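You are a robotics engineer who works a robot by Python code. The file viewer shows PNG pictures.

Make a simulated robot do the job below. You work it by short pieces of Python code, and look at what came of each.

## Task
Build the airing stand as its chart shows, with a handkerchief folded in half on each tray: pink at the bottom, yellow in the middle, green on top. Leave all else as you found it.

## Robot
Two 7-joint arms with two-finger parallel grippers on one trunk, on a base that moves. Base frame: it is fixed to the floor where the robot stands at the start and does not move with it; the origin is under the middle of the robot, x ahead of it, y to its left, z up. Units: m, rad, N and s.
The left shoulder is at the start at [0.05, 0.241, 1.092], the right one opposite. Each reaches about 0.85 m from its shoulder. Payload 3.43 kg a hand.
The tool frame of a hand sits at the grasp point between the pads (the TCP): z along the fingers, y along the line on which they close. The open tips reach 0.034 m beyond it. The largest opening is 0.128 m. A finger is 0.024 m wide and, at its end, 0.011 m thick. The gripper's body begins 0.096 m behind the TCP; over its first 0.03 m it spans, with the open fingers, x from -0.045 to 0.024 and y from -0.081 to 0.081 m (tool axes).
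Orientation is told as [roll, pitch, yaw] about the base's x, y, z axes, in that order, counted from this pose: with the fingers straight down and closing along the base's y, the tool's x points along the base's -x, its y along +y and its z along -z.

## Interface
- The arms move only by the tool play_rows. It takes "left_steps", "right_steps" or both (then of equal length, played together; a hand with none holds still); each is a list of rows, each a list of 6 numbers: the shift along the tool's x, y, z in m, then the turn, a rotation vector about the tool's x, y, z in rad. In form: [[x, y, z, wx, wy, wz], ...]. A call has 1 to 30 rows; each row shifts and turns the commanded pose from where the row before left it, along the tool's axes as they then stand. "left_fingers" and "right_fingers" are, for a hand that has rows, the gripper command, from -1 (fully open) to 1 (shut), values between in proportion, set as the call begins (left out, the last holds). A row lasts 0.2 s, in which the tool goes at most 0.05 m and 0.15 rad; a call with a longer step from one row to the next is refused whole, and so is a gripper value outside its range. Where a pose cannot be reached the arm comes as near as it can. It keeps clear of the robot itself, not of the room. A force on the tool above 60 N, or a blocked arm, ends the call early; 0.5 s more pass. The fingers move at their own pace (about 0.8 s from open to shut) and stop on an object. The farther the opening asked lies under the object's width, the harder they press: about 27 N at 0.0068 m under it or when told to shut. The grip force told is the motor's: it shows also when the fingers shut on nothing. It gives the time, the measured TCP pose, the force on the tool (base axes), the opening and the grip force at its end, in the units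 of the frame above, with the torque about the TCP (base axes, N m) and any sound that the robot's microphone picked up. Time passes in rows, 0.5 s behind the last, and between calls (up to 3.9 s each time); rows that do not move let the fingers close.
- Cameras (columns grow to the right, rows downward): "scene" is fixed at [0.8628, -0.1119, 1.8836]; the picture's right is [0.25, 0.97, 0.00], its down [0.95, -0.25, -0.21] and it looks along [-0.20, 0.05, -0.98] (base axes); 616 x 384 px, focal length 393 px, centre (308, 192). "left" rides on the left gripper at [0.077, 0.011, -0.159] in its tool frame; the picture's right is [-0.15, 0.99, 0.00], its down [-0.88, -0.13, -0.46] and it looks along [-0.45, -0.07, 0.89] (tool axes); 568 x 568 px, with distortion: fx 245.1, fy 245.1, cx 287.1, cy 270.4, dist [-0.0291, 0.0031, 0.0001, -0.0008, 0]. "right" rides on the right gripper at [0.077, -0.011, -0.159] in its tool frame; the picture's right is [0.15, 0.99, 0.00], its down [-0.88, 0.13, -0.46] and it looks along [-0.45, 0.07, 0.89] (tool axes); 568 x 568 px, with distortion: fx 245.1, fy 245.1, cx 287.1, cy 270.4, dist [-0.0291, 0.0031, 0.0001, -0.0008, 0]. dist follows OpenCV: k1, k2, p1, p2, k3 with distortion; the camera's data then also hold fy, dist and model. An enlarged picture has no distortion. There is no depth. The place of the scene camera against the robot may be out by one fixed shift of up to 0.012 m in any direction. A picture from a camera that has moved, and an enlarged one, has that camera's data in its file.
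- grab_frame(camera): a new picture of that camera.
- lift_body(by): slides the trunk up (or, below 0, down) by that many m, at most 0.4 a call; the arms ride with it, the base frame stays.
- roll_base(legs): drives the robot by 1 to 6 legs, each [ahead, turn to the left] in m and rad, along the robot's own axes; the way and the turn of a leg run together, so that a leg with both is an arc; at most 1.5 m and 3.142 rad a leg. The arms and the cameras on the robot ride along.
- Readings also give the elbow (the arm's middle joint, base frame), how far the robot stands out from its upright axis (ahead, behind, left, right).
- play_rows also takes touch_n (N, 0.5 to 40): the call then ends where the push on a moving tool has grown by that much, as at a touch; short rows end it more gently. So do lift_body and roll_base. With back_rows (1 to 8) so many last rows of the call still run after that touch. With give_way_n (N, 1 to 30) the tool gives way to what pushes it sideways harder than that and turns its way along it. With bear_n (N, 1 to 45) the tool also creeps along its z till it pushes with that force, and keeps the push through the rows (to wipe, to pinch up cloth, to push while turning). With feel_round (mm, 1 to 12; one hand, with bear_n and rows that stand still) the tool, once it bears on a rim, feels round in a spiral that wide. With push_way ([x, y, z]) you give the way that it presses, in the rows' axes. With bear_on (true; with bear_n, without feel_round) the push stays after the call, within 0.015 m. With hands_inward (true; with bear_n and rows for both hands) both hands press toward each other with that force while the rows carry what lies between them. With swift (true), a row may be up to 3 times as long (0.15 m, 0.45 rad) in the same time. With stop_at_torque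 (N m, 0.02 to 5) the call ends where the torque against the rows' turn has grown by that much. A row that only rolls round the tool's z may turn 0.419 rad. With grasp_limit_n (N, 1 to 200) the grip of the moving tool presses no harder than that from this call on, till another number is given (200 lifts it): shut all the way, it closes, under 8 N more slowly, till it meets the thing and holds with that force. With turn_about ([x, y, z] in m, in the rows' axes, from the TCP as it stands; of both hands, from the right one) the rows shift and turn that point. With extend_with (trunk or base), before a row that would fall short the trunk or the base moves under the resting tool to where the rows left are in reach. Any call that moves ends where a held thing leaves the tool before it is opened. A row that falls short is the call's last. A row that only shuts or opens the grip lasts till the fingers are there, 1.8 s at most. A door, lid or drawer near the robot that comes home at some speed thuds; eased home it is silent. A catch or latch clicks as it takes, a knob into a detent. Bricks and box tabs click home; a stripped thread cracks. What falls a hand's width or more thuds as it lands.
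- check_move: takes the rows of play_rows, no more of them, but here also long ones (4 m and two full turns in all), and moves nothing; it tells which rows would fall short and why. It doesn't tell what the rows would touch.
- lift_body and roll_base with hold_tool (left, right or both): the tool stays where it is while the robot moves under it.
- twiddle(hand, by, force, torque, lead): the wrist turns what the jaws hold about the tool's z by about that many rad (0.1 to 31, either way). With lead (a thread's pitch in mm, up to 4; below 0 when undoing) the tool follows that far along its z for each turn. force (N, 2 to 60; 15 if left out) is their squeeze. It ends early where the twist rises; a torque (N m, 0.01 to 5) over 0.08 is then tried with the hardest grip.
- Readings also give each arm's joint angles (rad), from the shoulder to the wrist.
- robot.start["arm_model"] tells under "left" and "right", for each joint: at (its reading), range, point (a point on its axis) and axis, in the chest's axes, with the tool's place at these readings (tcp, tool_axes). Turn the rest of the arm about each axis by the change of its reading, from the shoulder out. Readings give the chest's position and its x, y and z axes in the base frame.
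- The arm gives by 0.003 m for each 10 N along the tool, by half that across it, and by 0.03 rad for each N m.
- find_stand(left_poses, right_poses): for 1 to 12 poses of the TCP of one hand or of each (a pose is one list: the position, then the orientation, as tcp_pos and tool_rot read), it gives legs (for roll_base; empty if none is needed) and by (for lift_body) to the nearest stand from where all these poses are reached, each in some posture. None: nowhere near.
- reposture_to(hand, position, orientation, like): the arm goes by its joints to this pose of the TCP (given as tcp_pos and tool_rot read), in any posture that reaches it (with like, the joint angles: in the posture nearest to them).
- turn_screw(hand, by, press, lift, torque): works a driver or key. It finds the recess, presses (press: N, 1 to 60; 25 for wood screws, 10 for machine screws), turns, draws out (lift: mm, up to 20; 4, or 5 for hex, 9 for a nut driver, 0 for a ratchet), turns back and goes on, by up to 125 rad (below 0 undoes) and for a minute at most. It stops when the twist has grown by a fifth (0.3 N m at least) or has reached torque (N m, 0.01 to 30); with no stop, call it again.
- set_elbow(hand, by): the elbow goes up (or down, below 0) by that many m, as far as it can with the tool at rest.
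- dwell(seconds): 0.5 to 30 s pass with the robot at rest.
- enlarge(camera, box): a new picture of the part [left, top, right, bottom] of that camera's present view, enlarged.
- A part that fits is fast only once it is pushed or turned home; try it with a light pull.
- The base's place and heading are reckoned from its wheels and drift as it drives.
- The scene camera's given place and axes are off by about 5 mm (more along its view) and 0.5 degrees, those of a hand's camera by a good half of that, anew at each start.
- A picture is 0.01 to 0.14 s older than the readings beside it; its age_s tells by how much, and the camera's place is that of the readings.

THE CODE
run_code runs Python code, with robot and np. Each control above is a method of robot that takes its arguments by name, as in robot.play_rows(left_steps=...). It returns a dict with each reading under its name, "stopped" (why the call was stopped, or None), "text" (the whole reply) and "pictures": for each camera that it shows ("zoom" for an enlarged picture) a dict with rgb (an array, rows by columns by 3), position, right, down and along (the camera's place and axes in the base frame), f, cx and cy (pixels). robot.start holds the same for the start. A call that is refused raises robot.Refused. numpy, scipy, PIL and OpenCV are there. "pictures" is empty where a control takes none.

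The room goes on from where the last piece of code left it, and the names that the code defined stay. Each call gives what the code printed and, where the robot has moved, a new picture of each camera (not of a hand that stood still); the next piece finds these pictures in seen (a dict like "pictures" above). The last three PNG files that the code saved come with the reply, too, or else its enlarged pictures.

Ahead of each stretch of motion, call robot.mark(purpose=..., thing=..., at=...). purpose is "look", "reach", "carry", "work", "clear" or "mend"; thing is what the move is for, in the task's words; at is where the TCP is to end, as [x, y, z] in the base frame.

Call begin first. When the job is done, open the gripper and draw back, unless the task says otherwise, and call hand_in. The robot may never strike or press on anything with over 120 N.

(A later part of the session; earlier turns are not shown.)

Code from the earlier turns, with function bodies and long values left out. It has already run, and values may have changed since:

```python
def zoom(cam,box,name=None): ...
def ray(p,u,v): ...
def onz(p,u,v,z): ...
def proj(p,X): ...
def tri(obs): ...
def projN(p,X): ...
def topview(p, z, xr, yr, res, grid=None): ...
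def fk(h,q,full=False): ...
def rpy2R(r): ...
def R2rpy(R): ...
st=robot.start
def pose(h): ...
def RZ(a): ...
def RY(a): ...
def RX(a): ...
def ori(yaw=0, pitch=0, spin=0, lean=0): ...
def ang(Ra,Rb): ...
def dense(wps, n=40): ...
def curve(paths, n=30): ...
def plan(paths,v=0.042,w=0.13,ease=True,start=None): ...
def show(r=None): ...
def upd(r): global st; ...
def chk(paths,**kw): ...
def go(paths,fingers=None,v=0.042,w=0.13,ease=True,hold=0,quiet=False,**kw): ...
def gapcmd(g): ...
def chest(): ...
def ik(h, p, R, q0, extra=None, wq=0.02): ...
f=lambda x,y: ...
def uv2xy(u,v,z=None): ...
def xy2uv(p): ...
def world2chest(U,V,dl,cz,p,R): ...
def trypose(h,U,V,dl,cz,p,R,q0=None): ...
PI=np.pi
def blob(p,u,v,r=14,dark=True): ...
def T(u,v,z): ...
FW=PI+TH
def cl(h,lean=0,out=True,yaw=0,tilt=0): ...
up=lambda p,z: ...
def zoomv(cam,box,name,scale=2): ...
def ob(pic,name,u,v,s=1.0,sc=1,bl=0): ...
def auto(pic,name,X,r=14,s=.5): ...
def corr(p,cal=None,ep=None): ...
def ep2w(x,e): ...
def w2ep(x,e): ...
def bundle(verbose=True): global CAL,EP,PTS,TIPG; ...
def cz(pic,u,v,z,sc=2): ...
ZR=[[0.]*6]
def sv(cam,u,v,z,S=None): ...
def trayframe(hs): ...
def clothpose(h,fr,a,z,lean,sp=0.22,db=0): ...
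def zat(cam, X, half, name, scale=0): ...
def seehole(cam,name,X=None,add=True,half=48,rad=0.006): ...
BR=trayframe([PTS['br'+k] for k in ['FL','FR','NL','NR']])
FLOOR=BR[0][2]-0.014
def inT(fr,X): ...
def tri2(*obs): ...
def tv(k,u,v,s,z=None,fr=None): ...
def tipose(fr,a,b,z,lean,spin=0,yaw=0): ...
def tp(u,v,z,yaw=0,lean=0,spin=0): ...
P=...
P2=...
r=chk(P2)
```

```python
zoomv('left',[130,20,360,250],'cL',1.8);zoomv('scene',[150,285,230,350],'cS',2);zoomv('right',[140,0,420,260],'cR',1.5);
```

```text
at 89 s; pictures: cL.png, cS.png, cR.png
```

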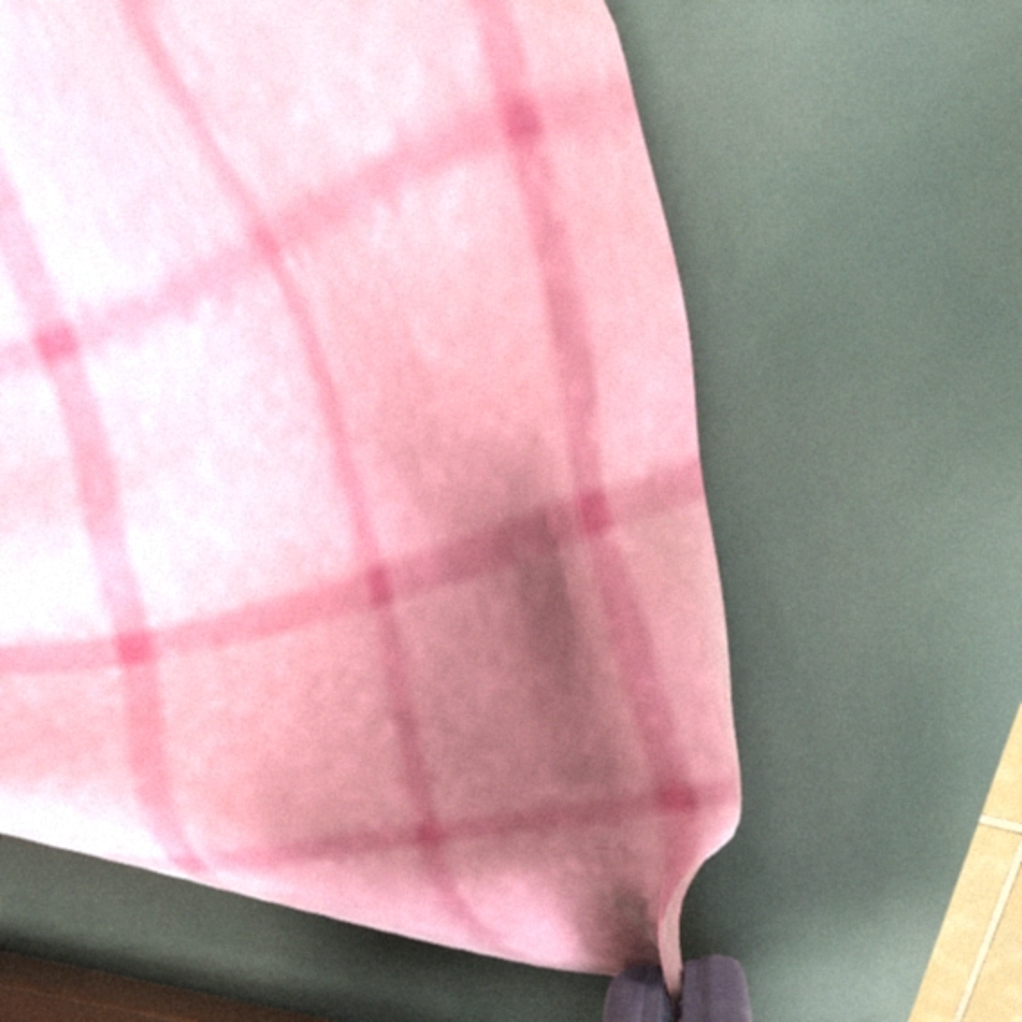

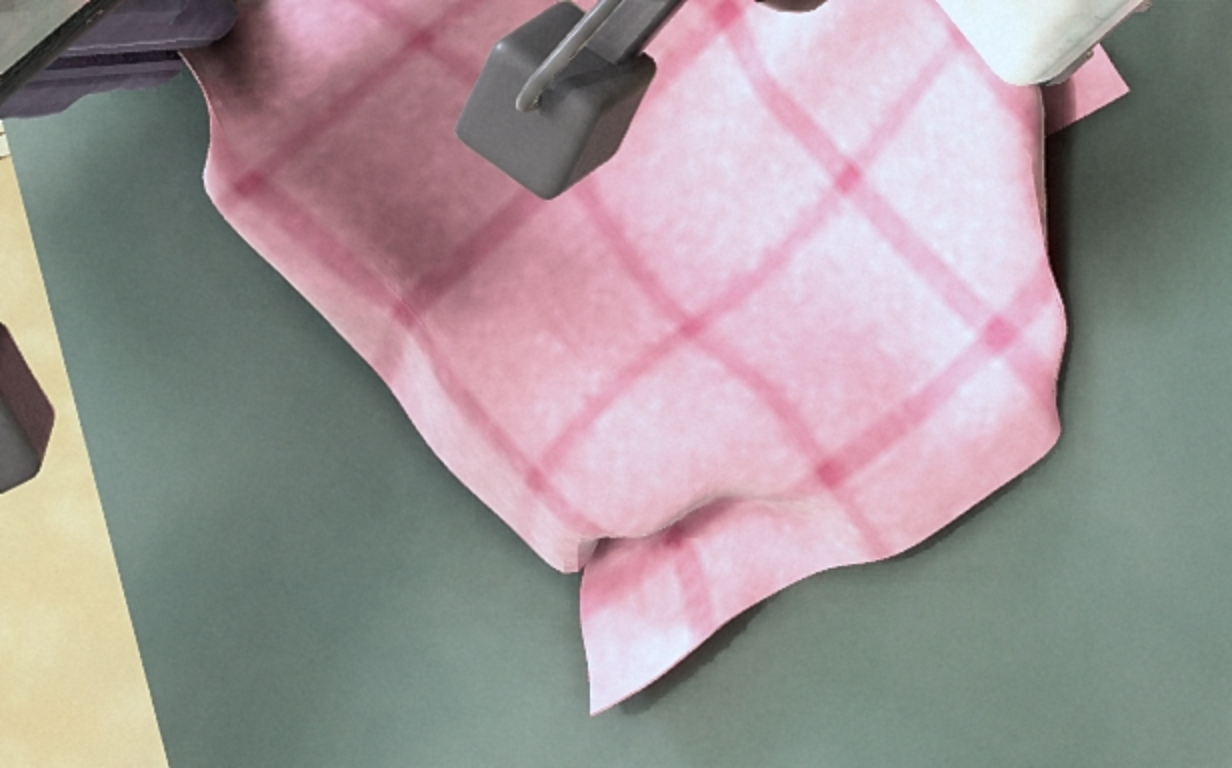

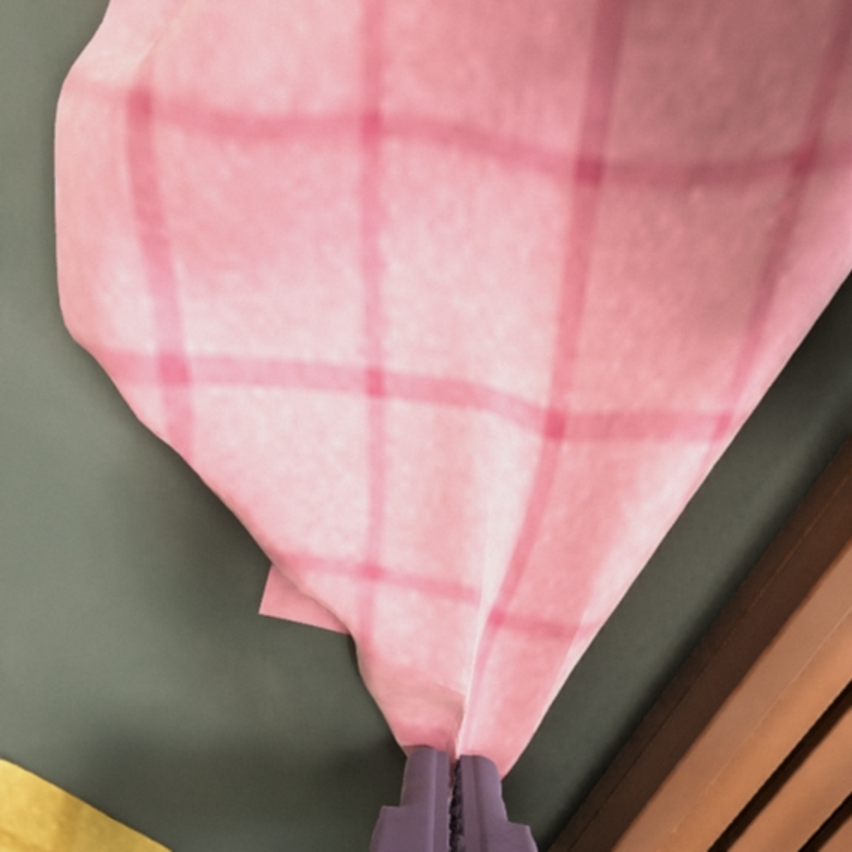

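```python
Q={}
for n,a,b in [('20',(592,512),(405,312)),('30',(522,118),(537,480)),('10',(677,797),(247,185)),('31',(266,245),(692,326)),('32',(55,342),(848,178)),('11',(428,833),(422,40)),('edge',(700,480),(378,368))]:
    X,e=tri2(('cL',*a,1.8),('cS',*b,2)); Q[n]=xy2uv(X); print(n,Q[n],np.round(e,4))
X,e=tri2(('cL',378,584,1.8),('cR',588,170,1.5)); Q['21']=xy2uv(X); print('21',Q['21'],e)
X,e=tri2(('cL',135,648,1.8),('cR',554,425,1.5)); Q['22']=xy2uv(X); print('22',Q['22'],e)
```

```text
20 [ 0.8095 -0.5638  0.7891] [0.0001 0.0001]
30 [ 0.8537 -0.5447  0.7892] [0.0001 0.0001]
10 [ 0.7719 -0.5873  0.7987] [0.0001 0.0001]
31 [ 0.8326 -0.5068  0.7764] [0.0002 0.0002]
32 [ 0.8121 -0.4679  0.7623] [0.0002 0.0002]
11 [ 0.7527 -0.5455  0.7887] [0. 0.]
edge [ 0.8192 -0.5791  0.7702] [0.0003 0.0003]
21 [ 0.7897 -0.5271  0.7696] [0.0002595888613782385, 0.0002595888613785893]
22 [ 0.7674 -0.4834  0.7661] [0.00038968438689158713, 0.00038968438689160296]
at 89 s; pictures: none, as the robot has not moved
```

```python
robot.mark(purpose='mend',thing='pink handkerchief: pinch the middle of the left edge',at=list(tp(0.822,-0.579,0.762)[0]))
go({'left':[tp(0.728,-0.601,0.772,0.4)]},{'left':gapcmd(0.036)},v=0.008,hold=1,quiet=True)
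P={'left':[tp(0.735,-0.61,0.83,0.4),tp(0.79,-0.605,0.85,0.45,0,-0.9),tp(0.822,-0.583,0.82,0.48,0,-PI/2)],
   'right':[tp(0.744,-0.388,0.787,0.42,0,PI/2),tp(0.742,-0.385,0.79,0.45,0,PI/2),tp(0.741,-0.383,0.79,0.45,0,PI/2)]}
r=chk(P)
if 'every row' in r['text']: go(P,v=0.025)
zoomv('left',[150,70,430,350],'cL',1.8);zoomv('scene',[135,265,245,360],'cS',2);
```

```text
16 rows: every row is in reach
t 93.9 stopped None base [1.2584, -0.2077, -2.985] chest z 1.0885 out [0.57, 0.28, 0.54, 0.29]
  left [0.8656, -0.516, 0.8531] [0.002, 0.002, -1.011] F [-1.2, -0.7, 1.6] M [0.07, -0.43, -0.04] gap 0.0365 0.0 q [1.819, 0.918, -1.88, 1.897, -1.463, 1.417, -0.218] el [1.088, -0.714, 1.132]
  right [0.7689, -0.3227, 0.8239] [0.002, -0.005, 2.101] F [0.2, -0.7, 1.7] M [0.1, 0.16, 0.03] gap 0.0019 27.0 q [1.616, -0.002, -1.745, 1.147, -1.461, 1.435, -0.808] el [0.871, -0.043, 1.099]
   left joints allow a turn about the tool's z of [2.793, -3.142]
   right joints allow a turn about the tool's z of [3.84, -2.094]
at 94 s; pictures: scene, right, left, cL.png, cS.png
```

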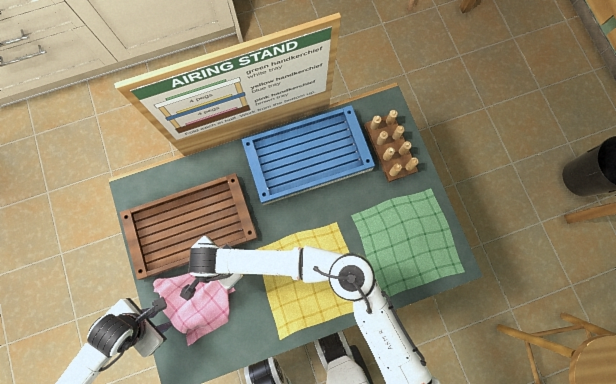

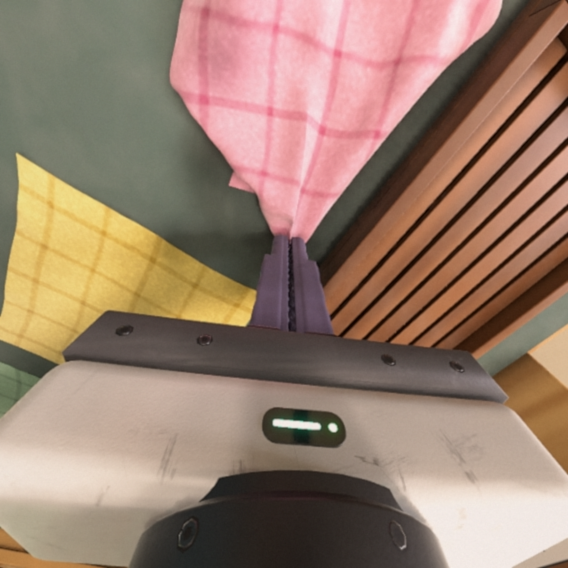

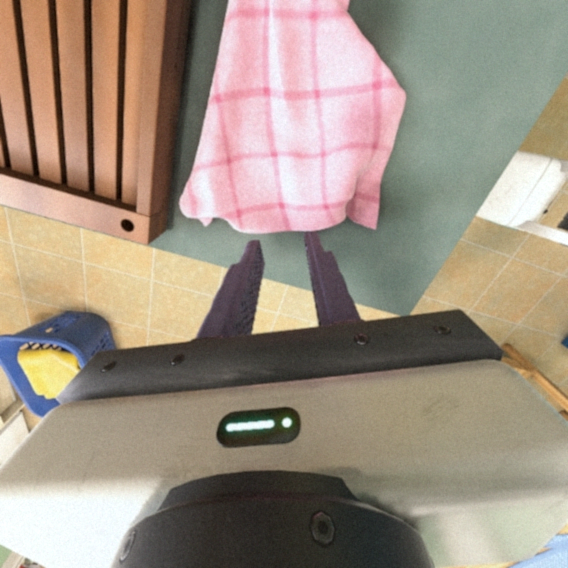

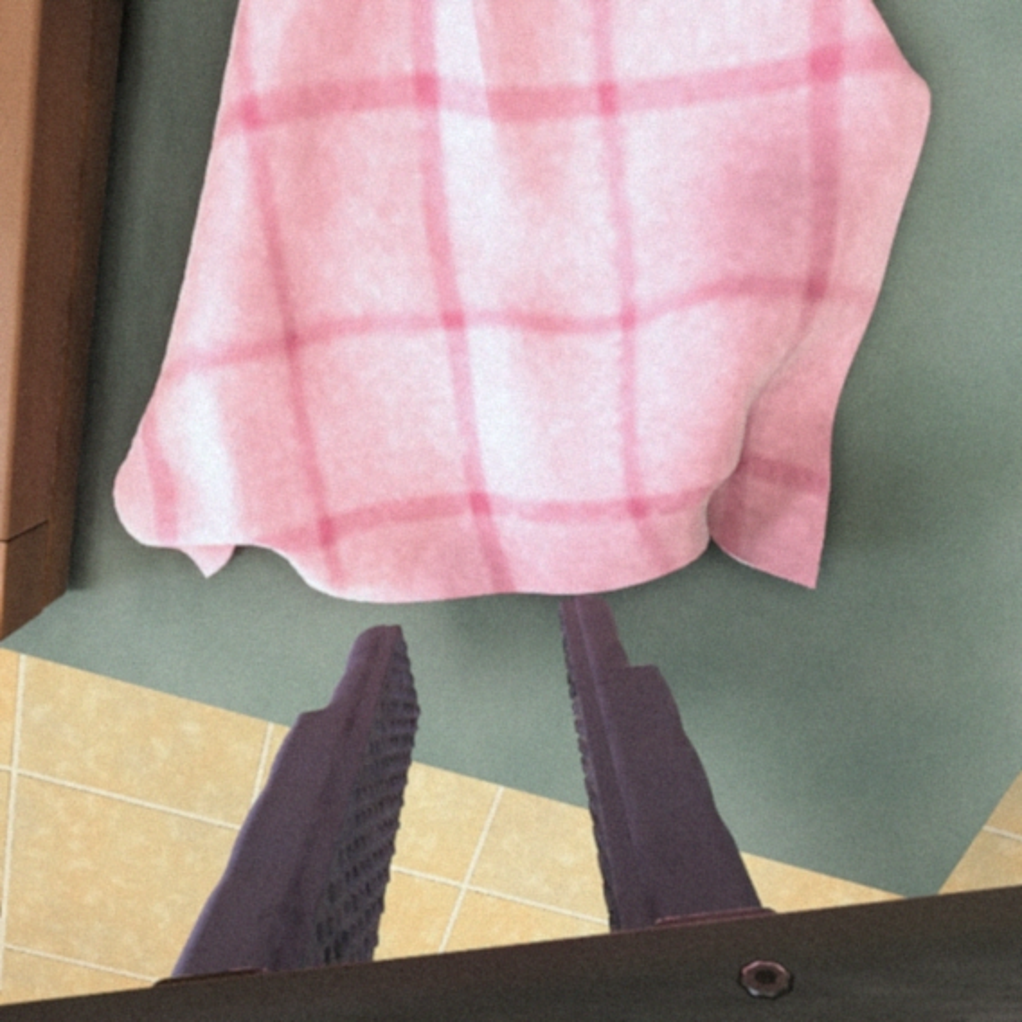

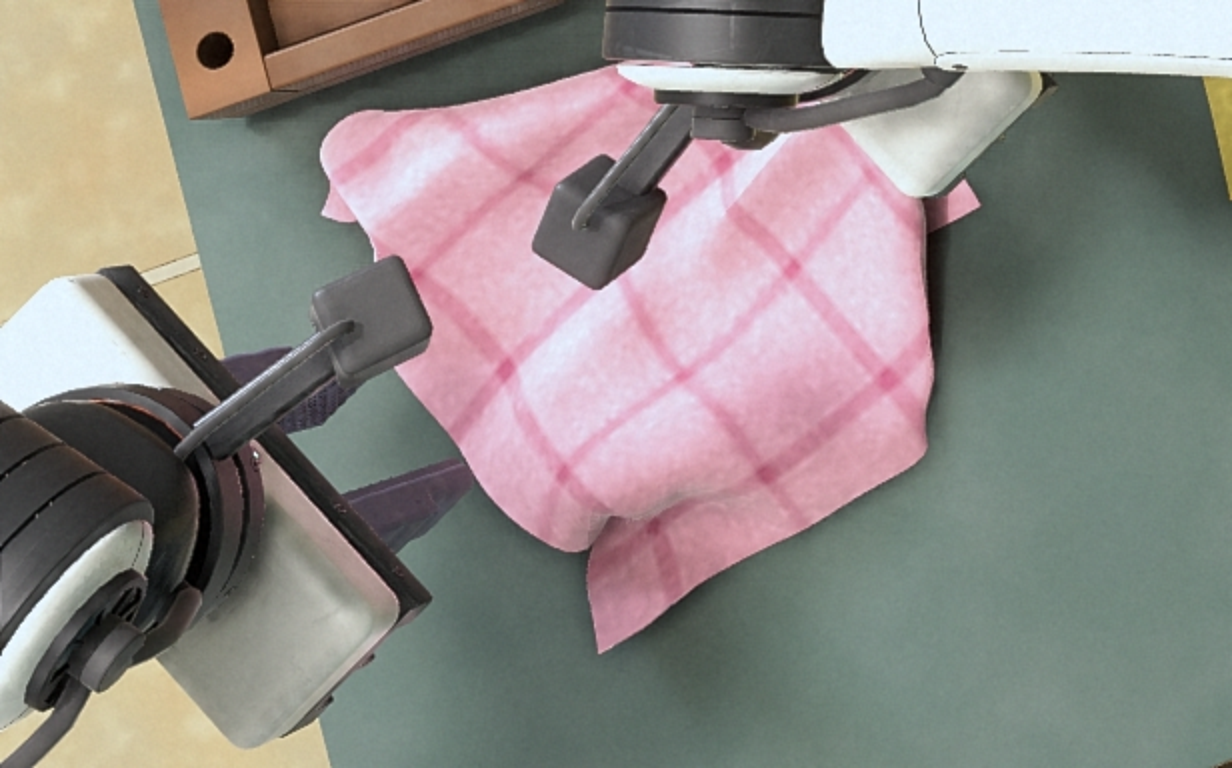

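```python
Q={}
for n,a,b in [('20',(479,503),(508,368)),('30',(639,510),(565,473)),('10',(326,530),(417,271)),('31',(628,320),(682,378)),('32',(607,98),(790,268)),('11',(291,343),(525,176)),('edge',(505,592),(455,440))]:
    X,e=tri2(('cL',*a,1.8),('cS',*b,2)); Q[n]=xy2uv(X); print(n,Q[n],np.round(e,4))
print(np.linalg.norm(Q['30']-Q['20']),np.linalg.norm(Q['10']-Q['20']),np.linalg.norm(Q['edge']-Q['20']))
zoomv('right',[240,120,340,260],'cR',1.5);
```

```text
20 [ 0.8107 -0.5616  0.7601] [0.0005 0.0005]
30 [ 0.8494 -0.544   0.7862] [0.0007 0.0007]
10 [ 0.7681 -0.592   0.7326] [0.0001 0.0001]
31 [ 0.8321 -0.5038  0.7694] [0. 0.]
32 [ 0.8095 -0.4614  0.7635] [0.0004 0.0004]
11 [ 0.7517 -0.5371  0.769 ] [0.0002 0.0002]
edge [ 0.8273 -0.5854  0.7565] [0.0002 0.0002]
0.049939904814771424 0.05915519589915088 0.02926698568946496
at 94 s; pictures: cR.png
```

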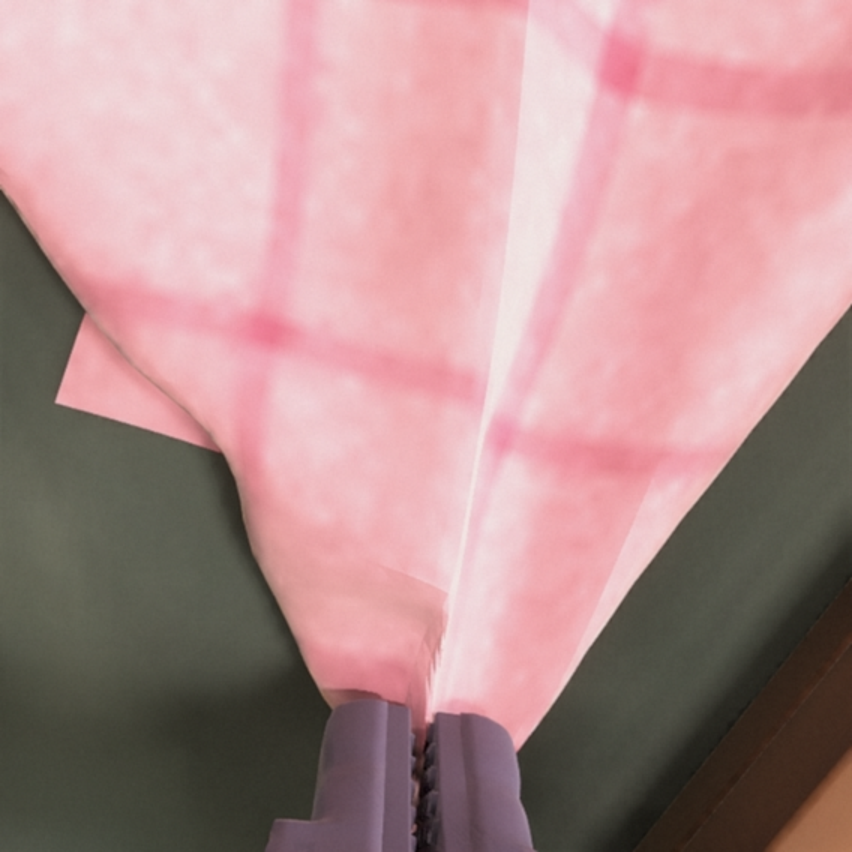

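```python
go({'left':[tp(0.8195,-0.572,0.764,0.46,0,-PI/2)]},{'left':gapcmd(0.042)},v=0.02,quiet=True)
upd(robot.play_rows(left_steps=ZR*3,bear_n=7)); print(st['left_tcp_pos'],st['left_contact_force'])
zoomv('left',[190,150,390,350],'cL0',1.5)
upd(robot.play_rows(left_steps=ZR*5,left_fingers=1,bear_n=7)); show()
zoomv('left',[190,150,390,350],'cL',1.5);
```

```text
[0.8622, -0.5047, 0.7953] [0.1, -1.3, 4.2]
t 99.2 stopped None base [1.2584, -0.2077, -2.985] chest z 1.0885 out [0.57, 0.28, 0.53, 0.29]
  left [0.8625, -0.504, 0.7954] [0.004, 0.002, -1.028] F [1.8, -0.3, 7.2] M [0.31, -0.23, 0.03] gap 0.0022 27.3 q [1.695, 0.866, -1.913, 1.869, -1.562, 1.309, -0.195] el [1.072, -0.706, 1.108]
  right [0.7692, -0.3225, 0.8241] [0.002, -0.005, 2.101] F [0.1, -0.5, 1.9] M [0.08, 0.13, 0.02] gap 0.0019 27.2 q [1.616, -0.002, -1.745, 1.147, -1.461, 1.433, -0.808] el [0.871, -0.043, 1.099]
   left_mean force [1.79, -0.16, 6.89]
   right_mean force [0.06, -0.56, 1.84]
   left joints allow a turn about the tool's z of [2.793, -3.142]
at 99 s; pictures: scene, left, cL0.png, cL.png
```

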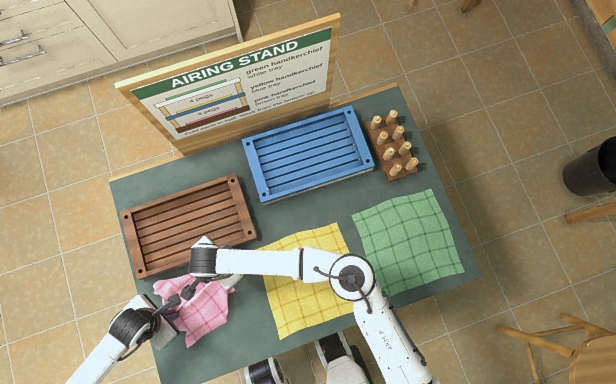

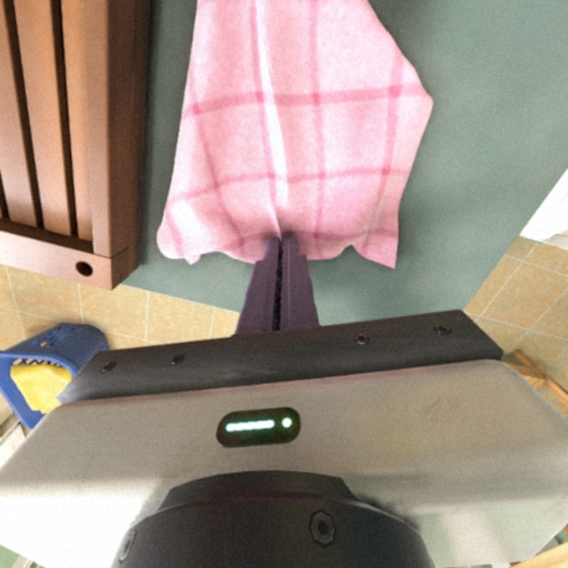

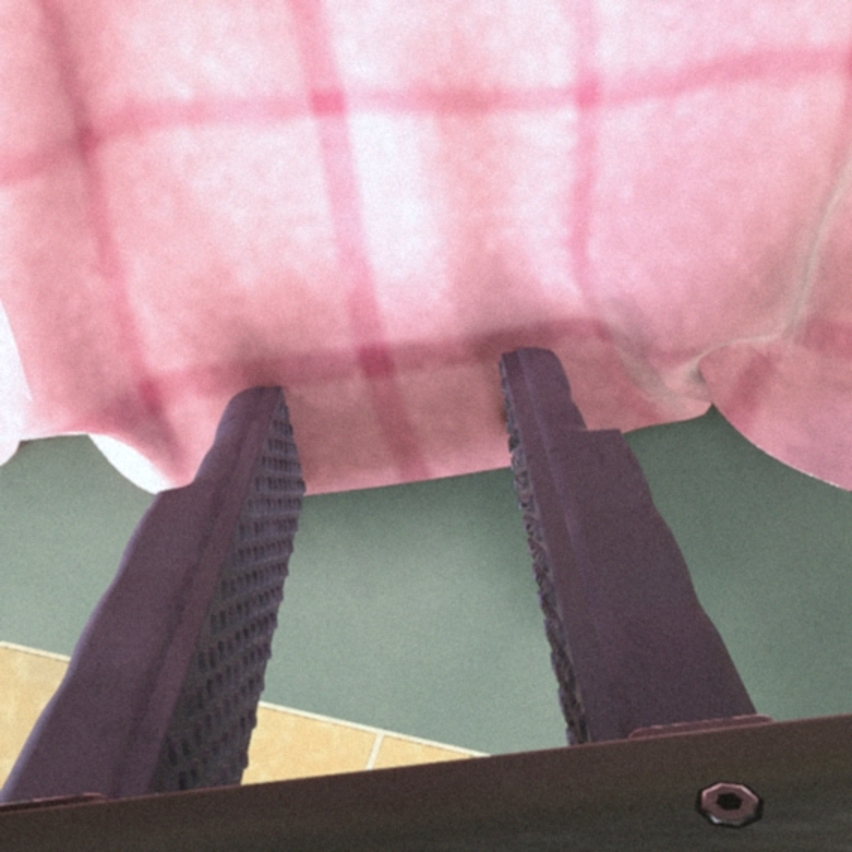

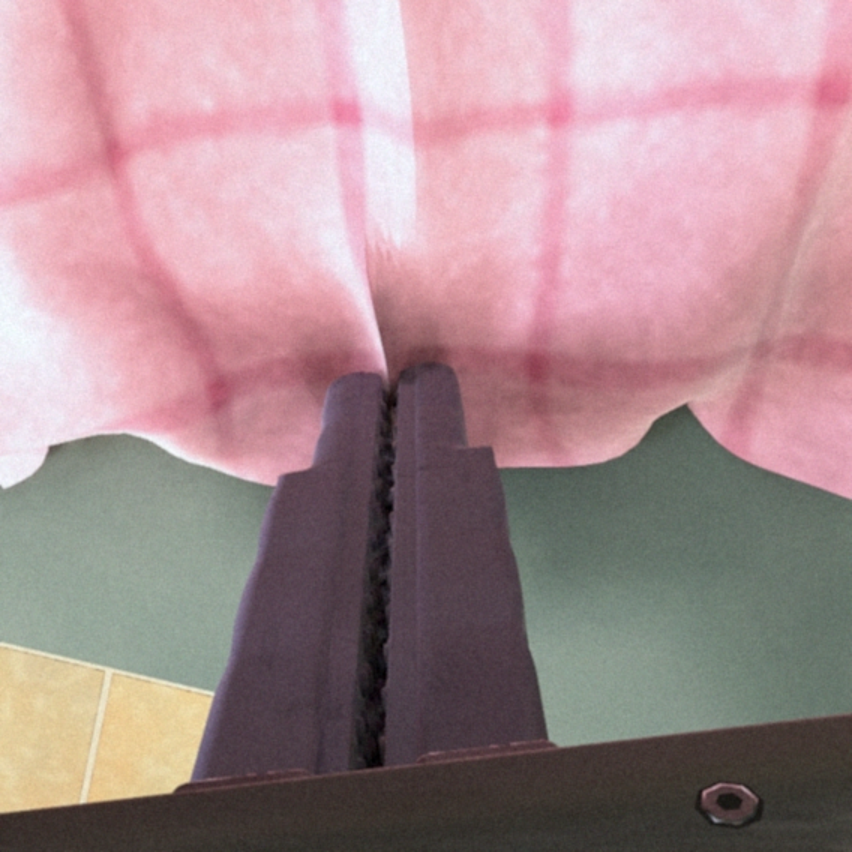

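```python
robot.mark(purpose='carry',thing='pink handkerchief',at=list(clothpose('right',BR,0.045,FLOOR+0.014,0.66)[0]))
P={'left':[tp(0.815,-0.575,0.84,0.40,0,-PI/2),tp(0.785,-0.578,0.94,0.2,0.1,-PI/2),clothpose('left',BR,0.06,0.955,0.35)],
   'right':[tp(0.745,-0.378,0.85,0.40,0,PI/2),tp(0.745,-0.366,0.94,0.2,0.1,PI/2),clothpose('right',BR,0.06,0.955,0.35)]}
for h in P: P[h]+=[clothpose(h,BR,-0.097,FLOOR+0.142,0.62,db=0.002)]
r=chk(P)
if 'every row' in r['text']: go(P,v=0.024)
zoomv('right',[170,20,410,280],'cR',1.5);zoomv('left',[170,20,410,280],'cL',1.5);zoomv('scene',[95,145,265,260],'cS',2);
```

```text
13 rows: every row is in reach
t 103.8 stopped None base [1.2584, -0.2077, -2.985] chest z 1.0889 out [0.76, 0.28, 0.43, 0.3]
  left [0.5702, -0.5271, 0.9539] [-0.62, -0.007, -1.471] F [2.1, 0.7, 0.9] M [0.37, 0.01, -0.22] gap 0.0022 27.5 q [1.758, 0.464, -1.738, 1.047, -1.724, 1.054, -0.972] el [0.989, -0.615, 1.139]
  right [0.5478, -0.3095, 0.9561] [0.62, 0.005, 1.674] F [0.9, -0.8, 1.9] M [0.04, -0.11, 0.26] gap 0.0022 26.8 q [1.763, -0.089, -1.794, 0.691, -1.74, 1.154, -0.654] el [0.882, -0.068, 1.143]
   left joints allow a turn about the tool's z of [1.92, -4.014]
   right joints allow a turn about the tool's z of [3.665, -2.269]
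at 105 s; pictures: scene, right, left, cR.png, cL.png, cS.png
```

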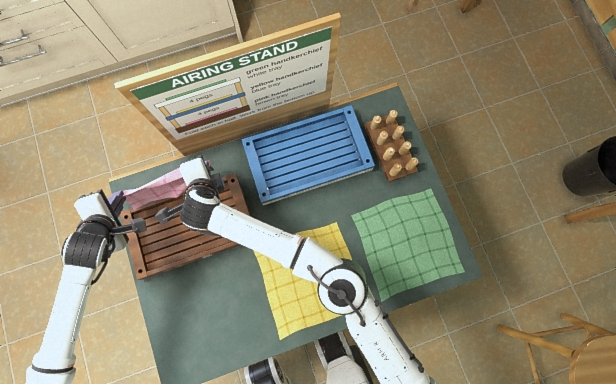

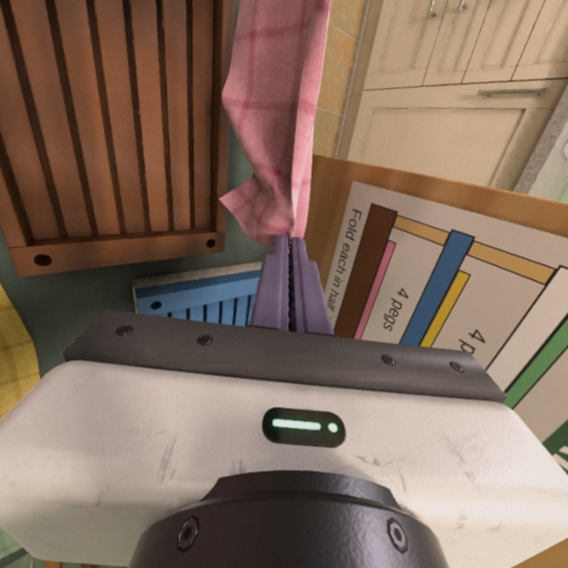

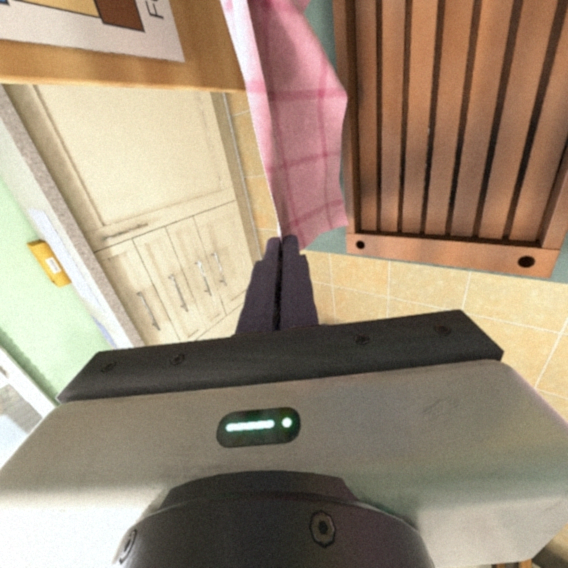

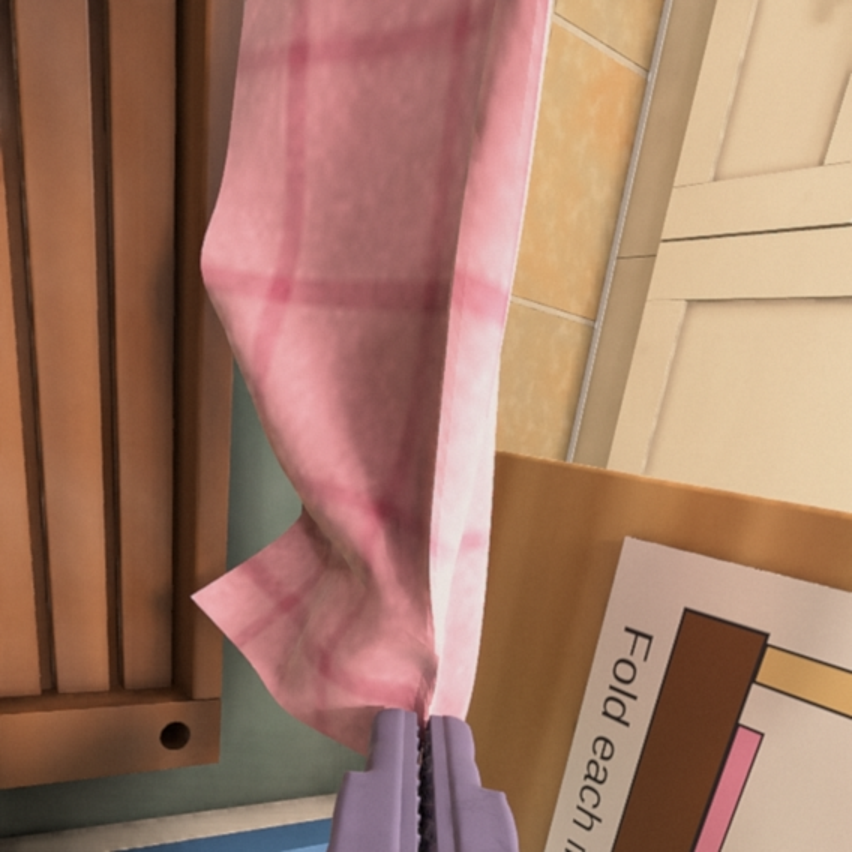

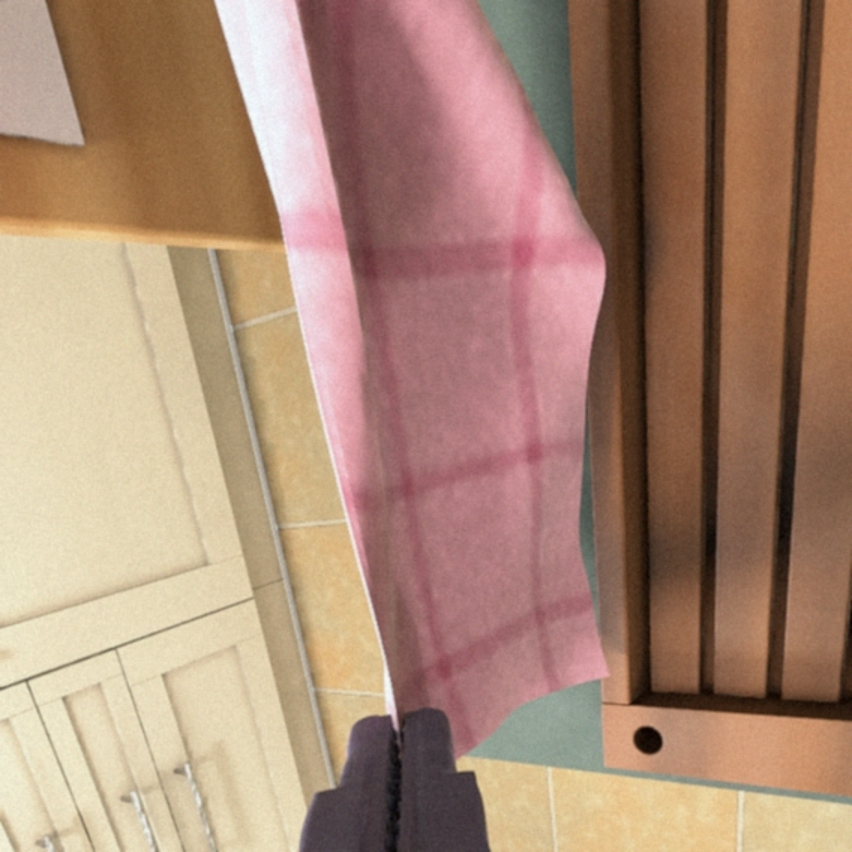

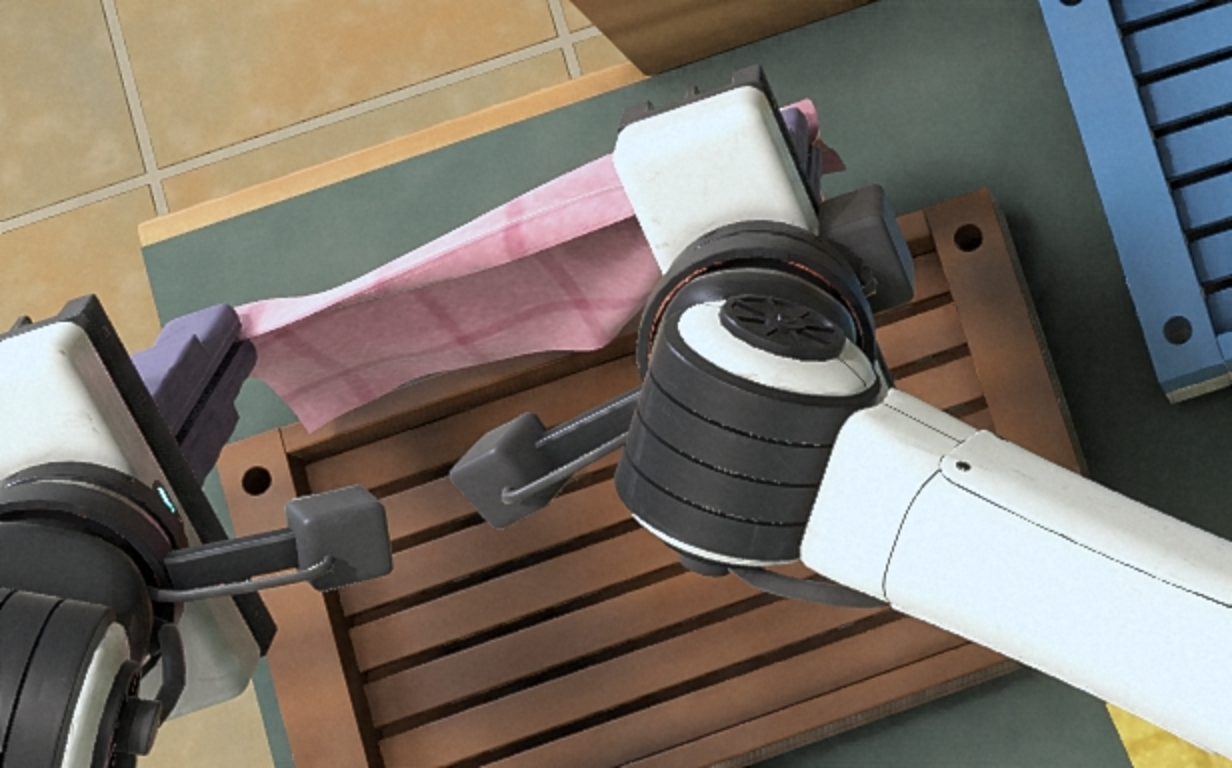

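```python
for n,o in [('col2 edge',[('cR',203,272,1.5),('cL',604,266,1.5),('cS',598,350,2)]),('col2 x',[('cR',287,290,1.5),('cL',522,250,1.5),('cS',565,283,2)]),('left corner',[('cL',609,677,1.5),('cS',305,432,2)])]:
    X,e=tri2(*o); print(n,inT(BR,X),np.round(e,4))
for n,uv in [('notch',(303,512)),('corner',(191,597))]: print(n,[tv('cR',*uv,1.5,z) for z in (0.825,0.84)])
for h in ['left','right']: p,R=pose(h); print(inT(BR,p+R[:,2]*0.034))
zoomv('right',[215,130,315,250],'cR2',1.5);
```

```text
col2 edge [-0.0762  0.0015  0.8279] [0.0021 0.0014 0.0012]
col2 x [-0.0938  0.0044  0.8504] [0.0033 0.0036 0.0067]
left corner [-0.087  -0.1246  0.8147] [0.0006 0.0006]
notch [array([-0.1145,  0.0651,  0.825 ]), array([-0.1062,  0.0633,  0.84  ])]
corner [array([-0.0747,  0.0949,  0.825 ]), array([-0.0688,  0.0914,  0.84  ])]
[-0.0965 -0.1074  0.9262]
[-0.0969  0.1113  0.9284]
at 106 s; pictures: cR2.png
```

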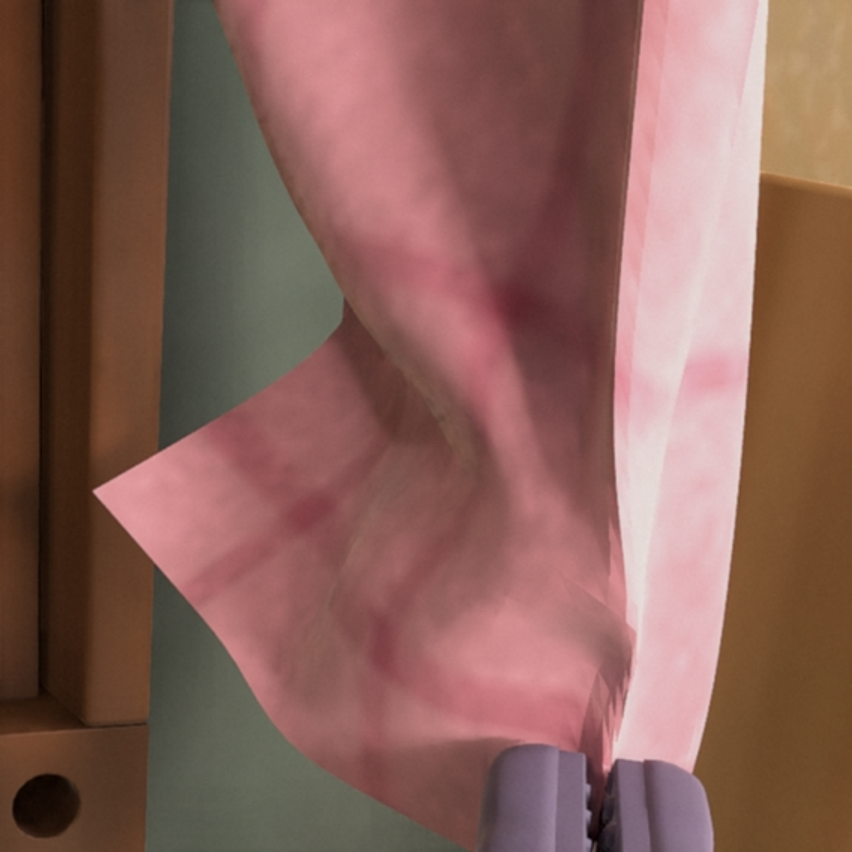

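```python
def laypath(fr,floor,pts,sp=0.221,db=0.0):
    return {h:[clothpose(h,fr,a,floor+hh,ln,sp,db) for a,hh,ln in pts] for h in ['left','right']}
P=laypath(BR,FLOOR,[(-0.127,0.125,0.68),(-0.122,0.09,0.68),(-0.09,0.068,0.68),(-0.04,0.052,0.67),(0.01,0.034,0.66),(0.044,0.014,0.66)],db=0.001)
r=chk(P)
if 'every row' in r['text']: go(P,v=0.014)
zoomv('right',[250,100,420,280],'cR',1.5);zoomv('left',[150,100,320,280],'cL',1.5);zoomv('scene',[105,165,275,290],'cS',2);
```

```text
8 rows: every row is in reach
t 110.0 stopped None base [1.2584, -0.2077, -2.985] chest z 1.0894 out [0.62, 0.28, 0.53, 0.32]
  left [0.7109, -0.5149, 0.8274] [-0.663, 0.007, -1.473] F [-0.1, 2.3, 0.6] M [0.18, -0.28, -0.2] gap 0.0022 27.4 q [1.63, 0.843, -1.892, 1.833, -2.248, 0.958, -0.351] el [1.065, -0.702, 1.096]
  right [0.6889, -0.295, 0.8276] [0.66, -0.002, 1.674] F [0.7, -3.1, 1.3] M [0.09, -0.14, 0.18] gap 0.0022 27.0 q [1.73, 0.117, -2.007, 1.55, -2.112, 1.159, 0.141] el [0.867, -0.005, 1.13]
   left joints allow a turn about the tool's z of [2.967, -4.189]
   right joints allow a turn about the tool's z of [3.491, -3.316]
at 110 s; pictures: scene, right, left, cR.png, cL.png, cS.png
```

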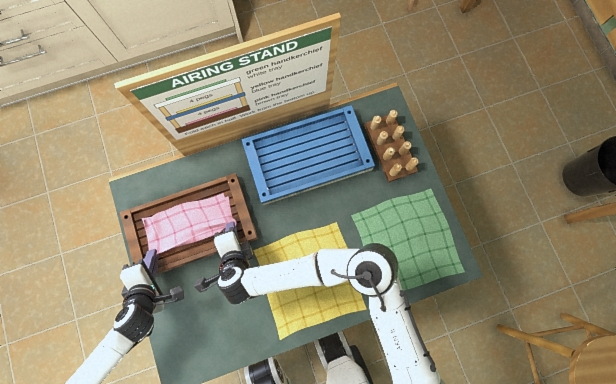

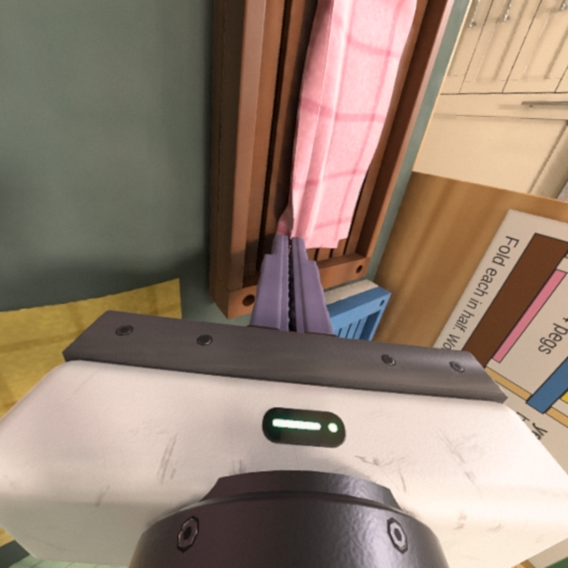

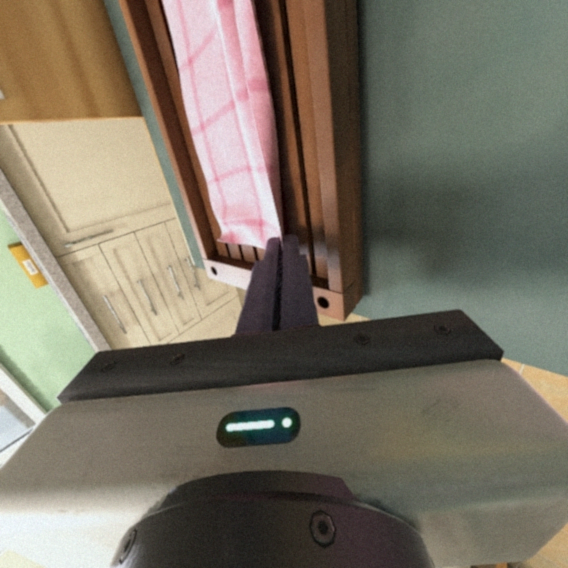

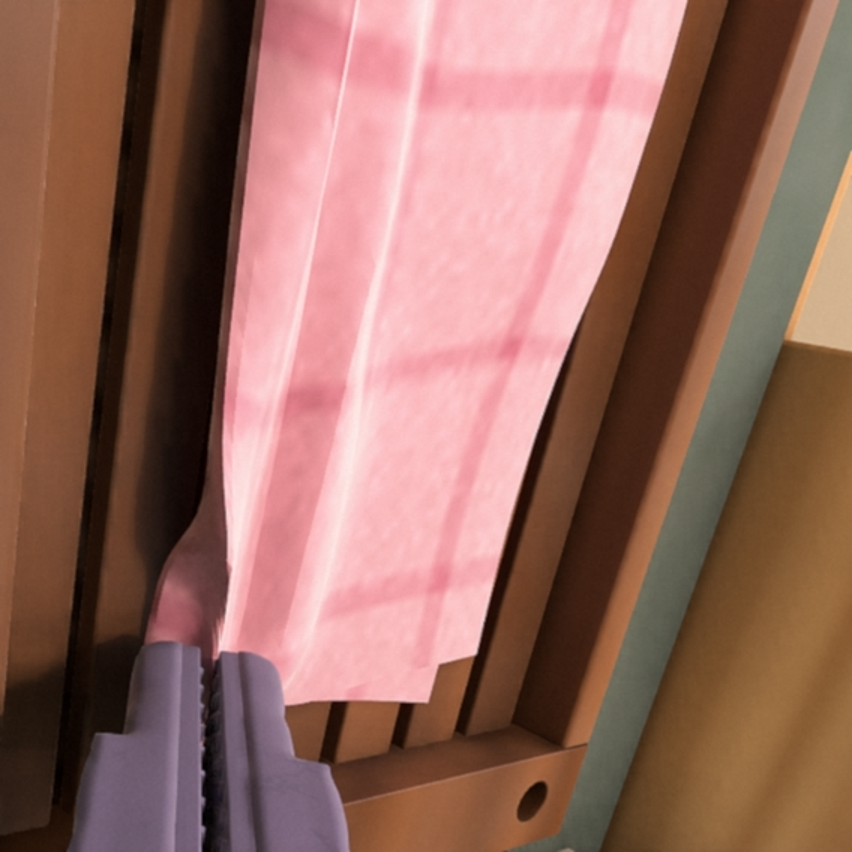

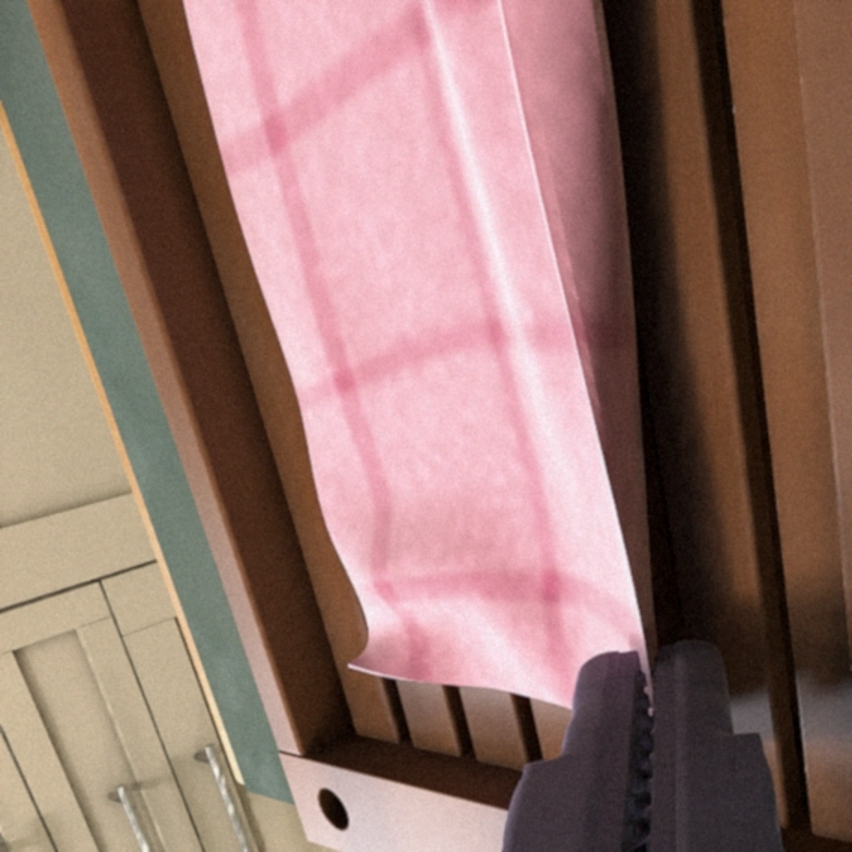

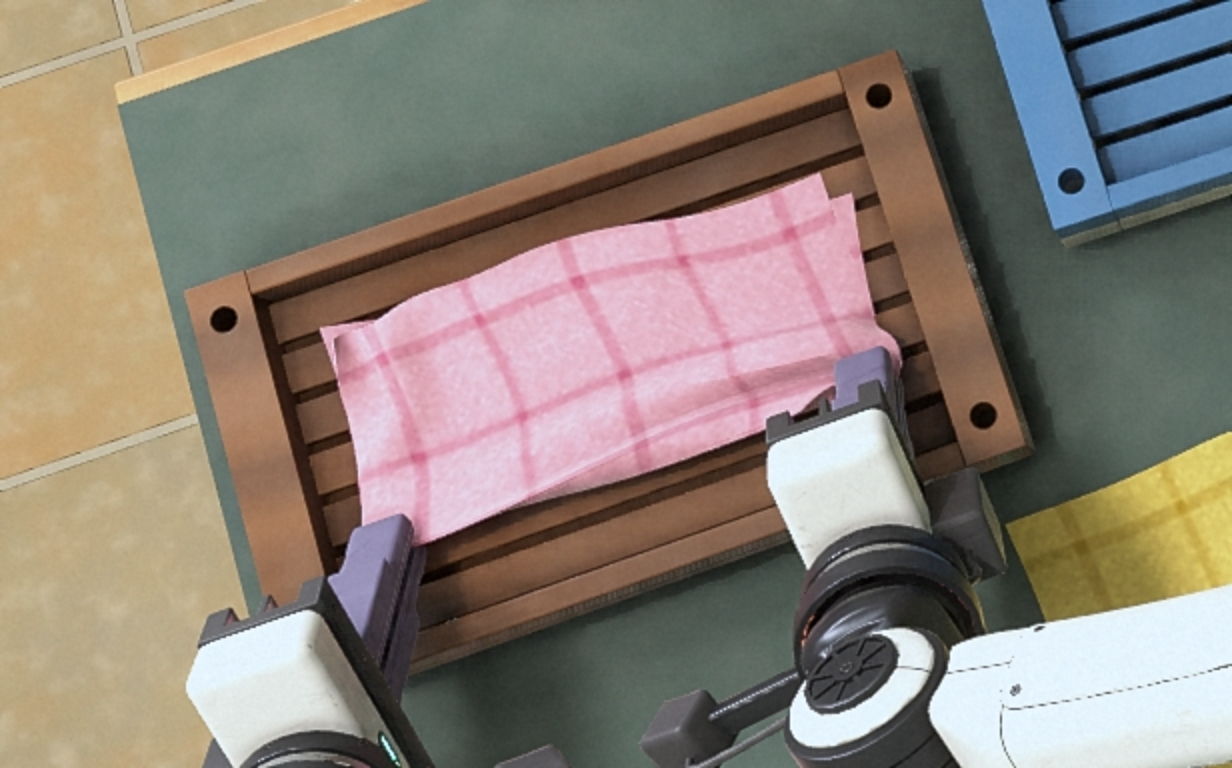

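```python
def rob(x,y,z):  # point given in the robot's own axes
    bx,by,hd=st['robot x, y, heading']; return np.array([bx,by,0])+RZ(hd)@np.array([x,y,z])
def head(): return st['robot x, y, heading'][2]
def letgo(gap=0.015):
    a={}
    for h in ['left','right']:
        p,R=pose(h); a[h+'_steps']=[list(R.T@[0,0,0.002])+[0,0,0]]+ZR; a[h+'_fingers']=gapcmd(gap)
    upd(robot.play_rows(**a))
PEGP=0.55
P={}
pl,Rl=pose('left');pr,Rr=pose('right')
P['left']=[(pl+[0,0,0.008]-Rl[:,2]*0.032,Rl),(pl+[0.05,-0.005,0.10],ori(head(),0.7,-1.2)),(rob(0.42,0.26,1.0),ori(head()-0.75,0.85))]
P['right']=[(pr+[0,0,0.008]-Rr[:,2]*0.032,Rr),(pr+[0.03,0.06,0.10],ori(FW-0.15,0.65,1.2)),(T(0.715,0.06,0.955),ori(FW-0.72,PEGP))]
r=chk(P)
if 'every row' in r['text']:
    robot.mark(purpose='clear',thing='pink handkerchief',at=list(P['right'][0][0]))
    letgo()
    robot.mark(purpose='reach',thing='first peg',at=list(P['right'][-1][0]))
    go(P,v=0.036)
zoomv('scene',[105,165,275,290],'cS',2);
```

```text
19 rows: left hand would fall short: row 18, 19 (row 18: joint 7 at its end (1 is at the shoulder); short by 0.004 m and 0.07 rad; another posture of the arm reaches the last pose; with extend_with the robot looks for a place from which the rows are in reach)
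at 110 s; pictures: scene, cS.png
```

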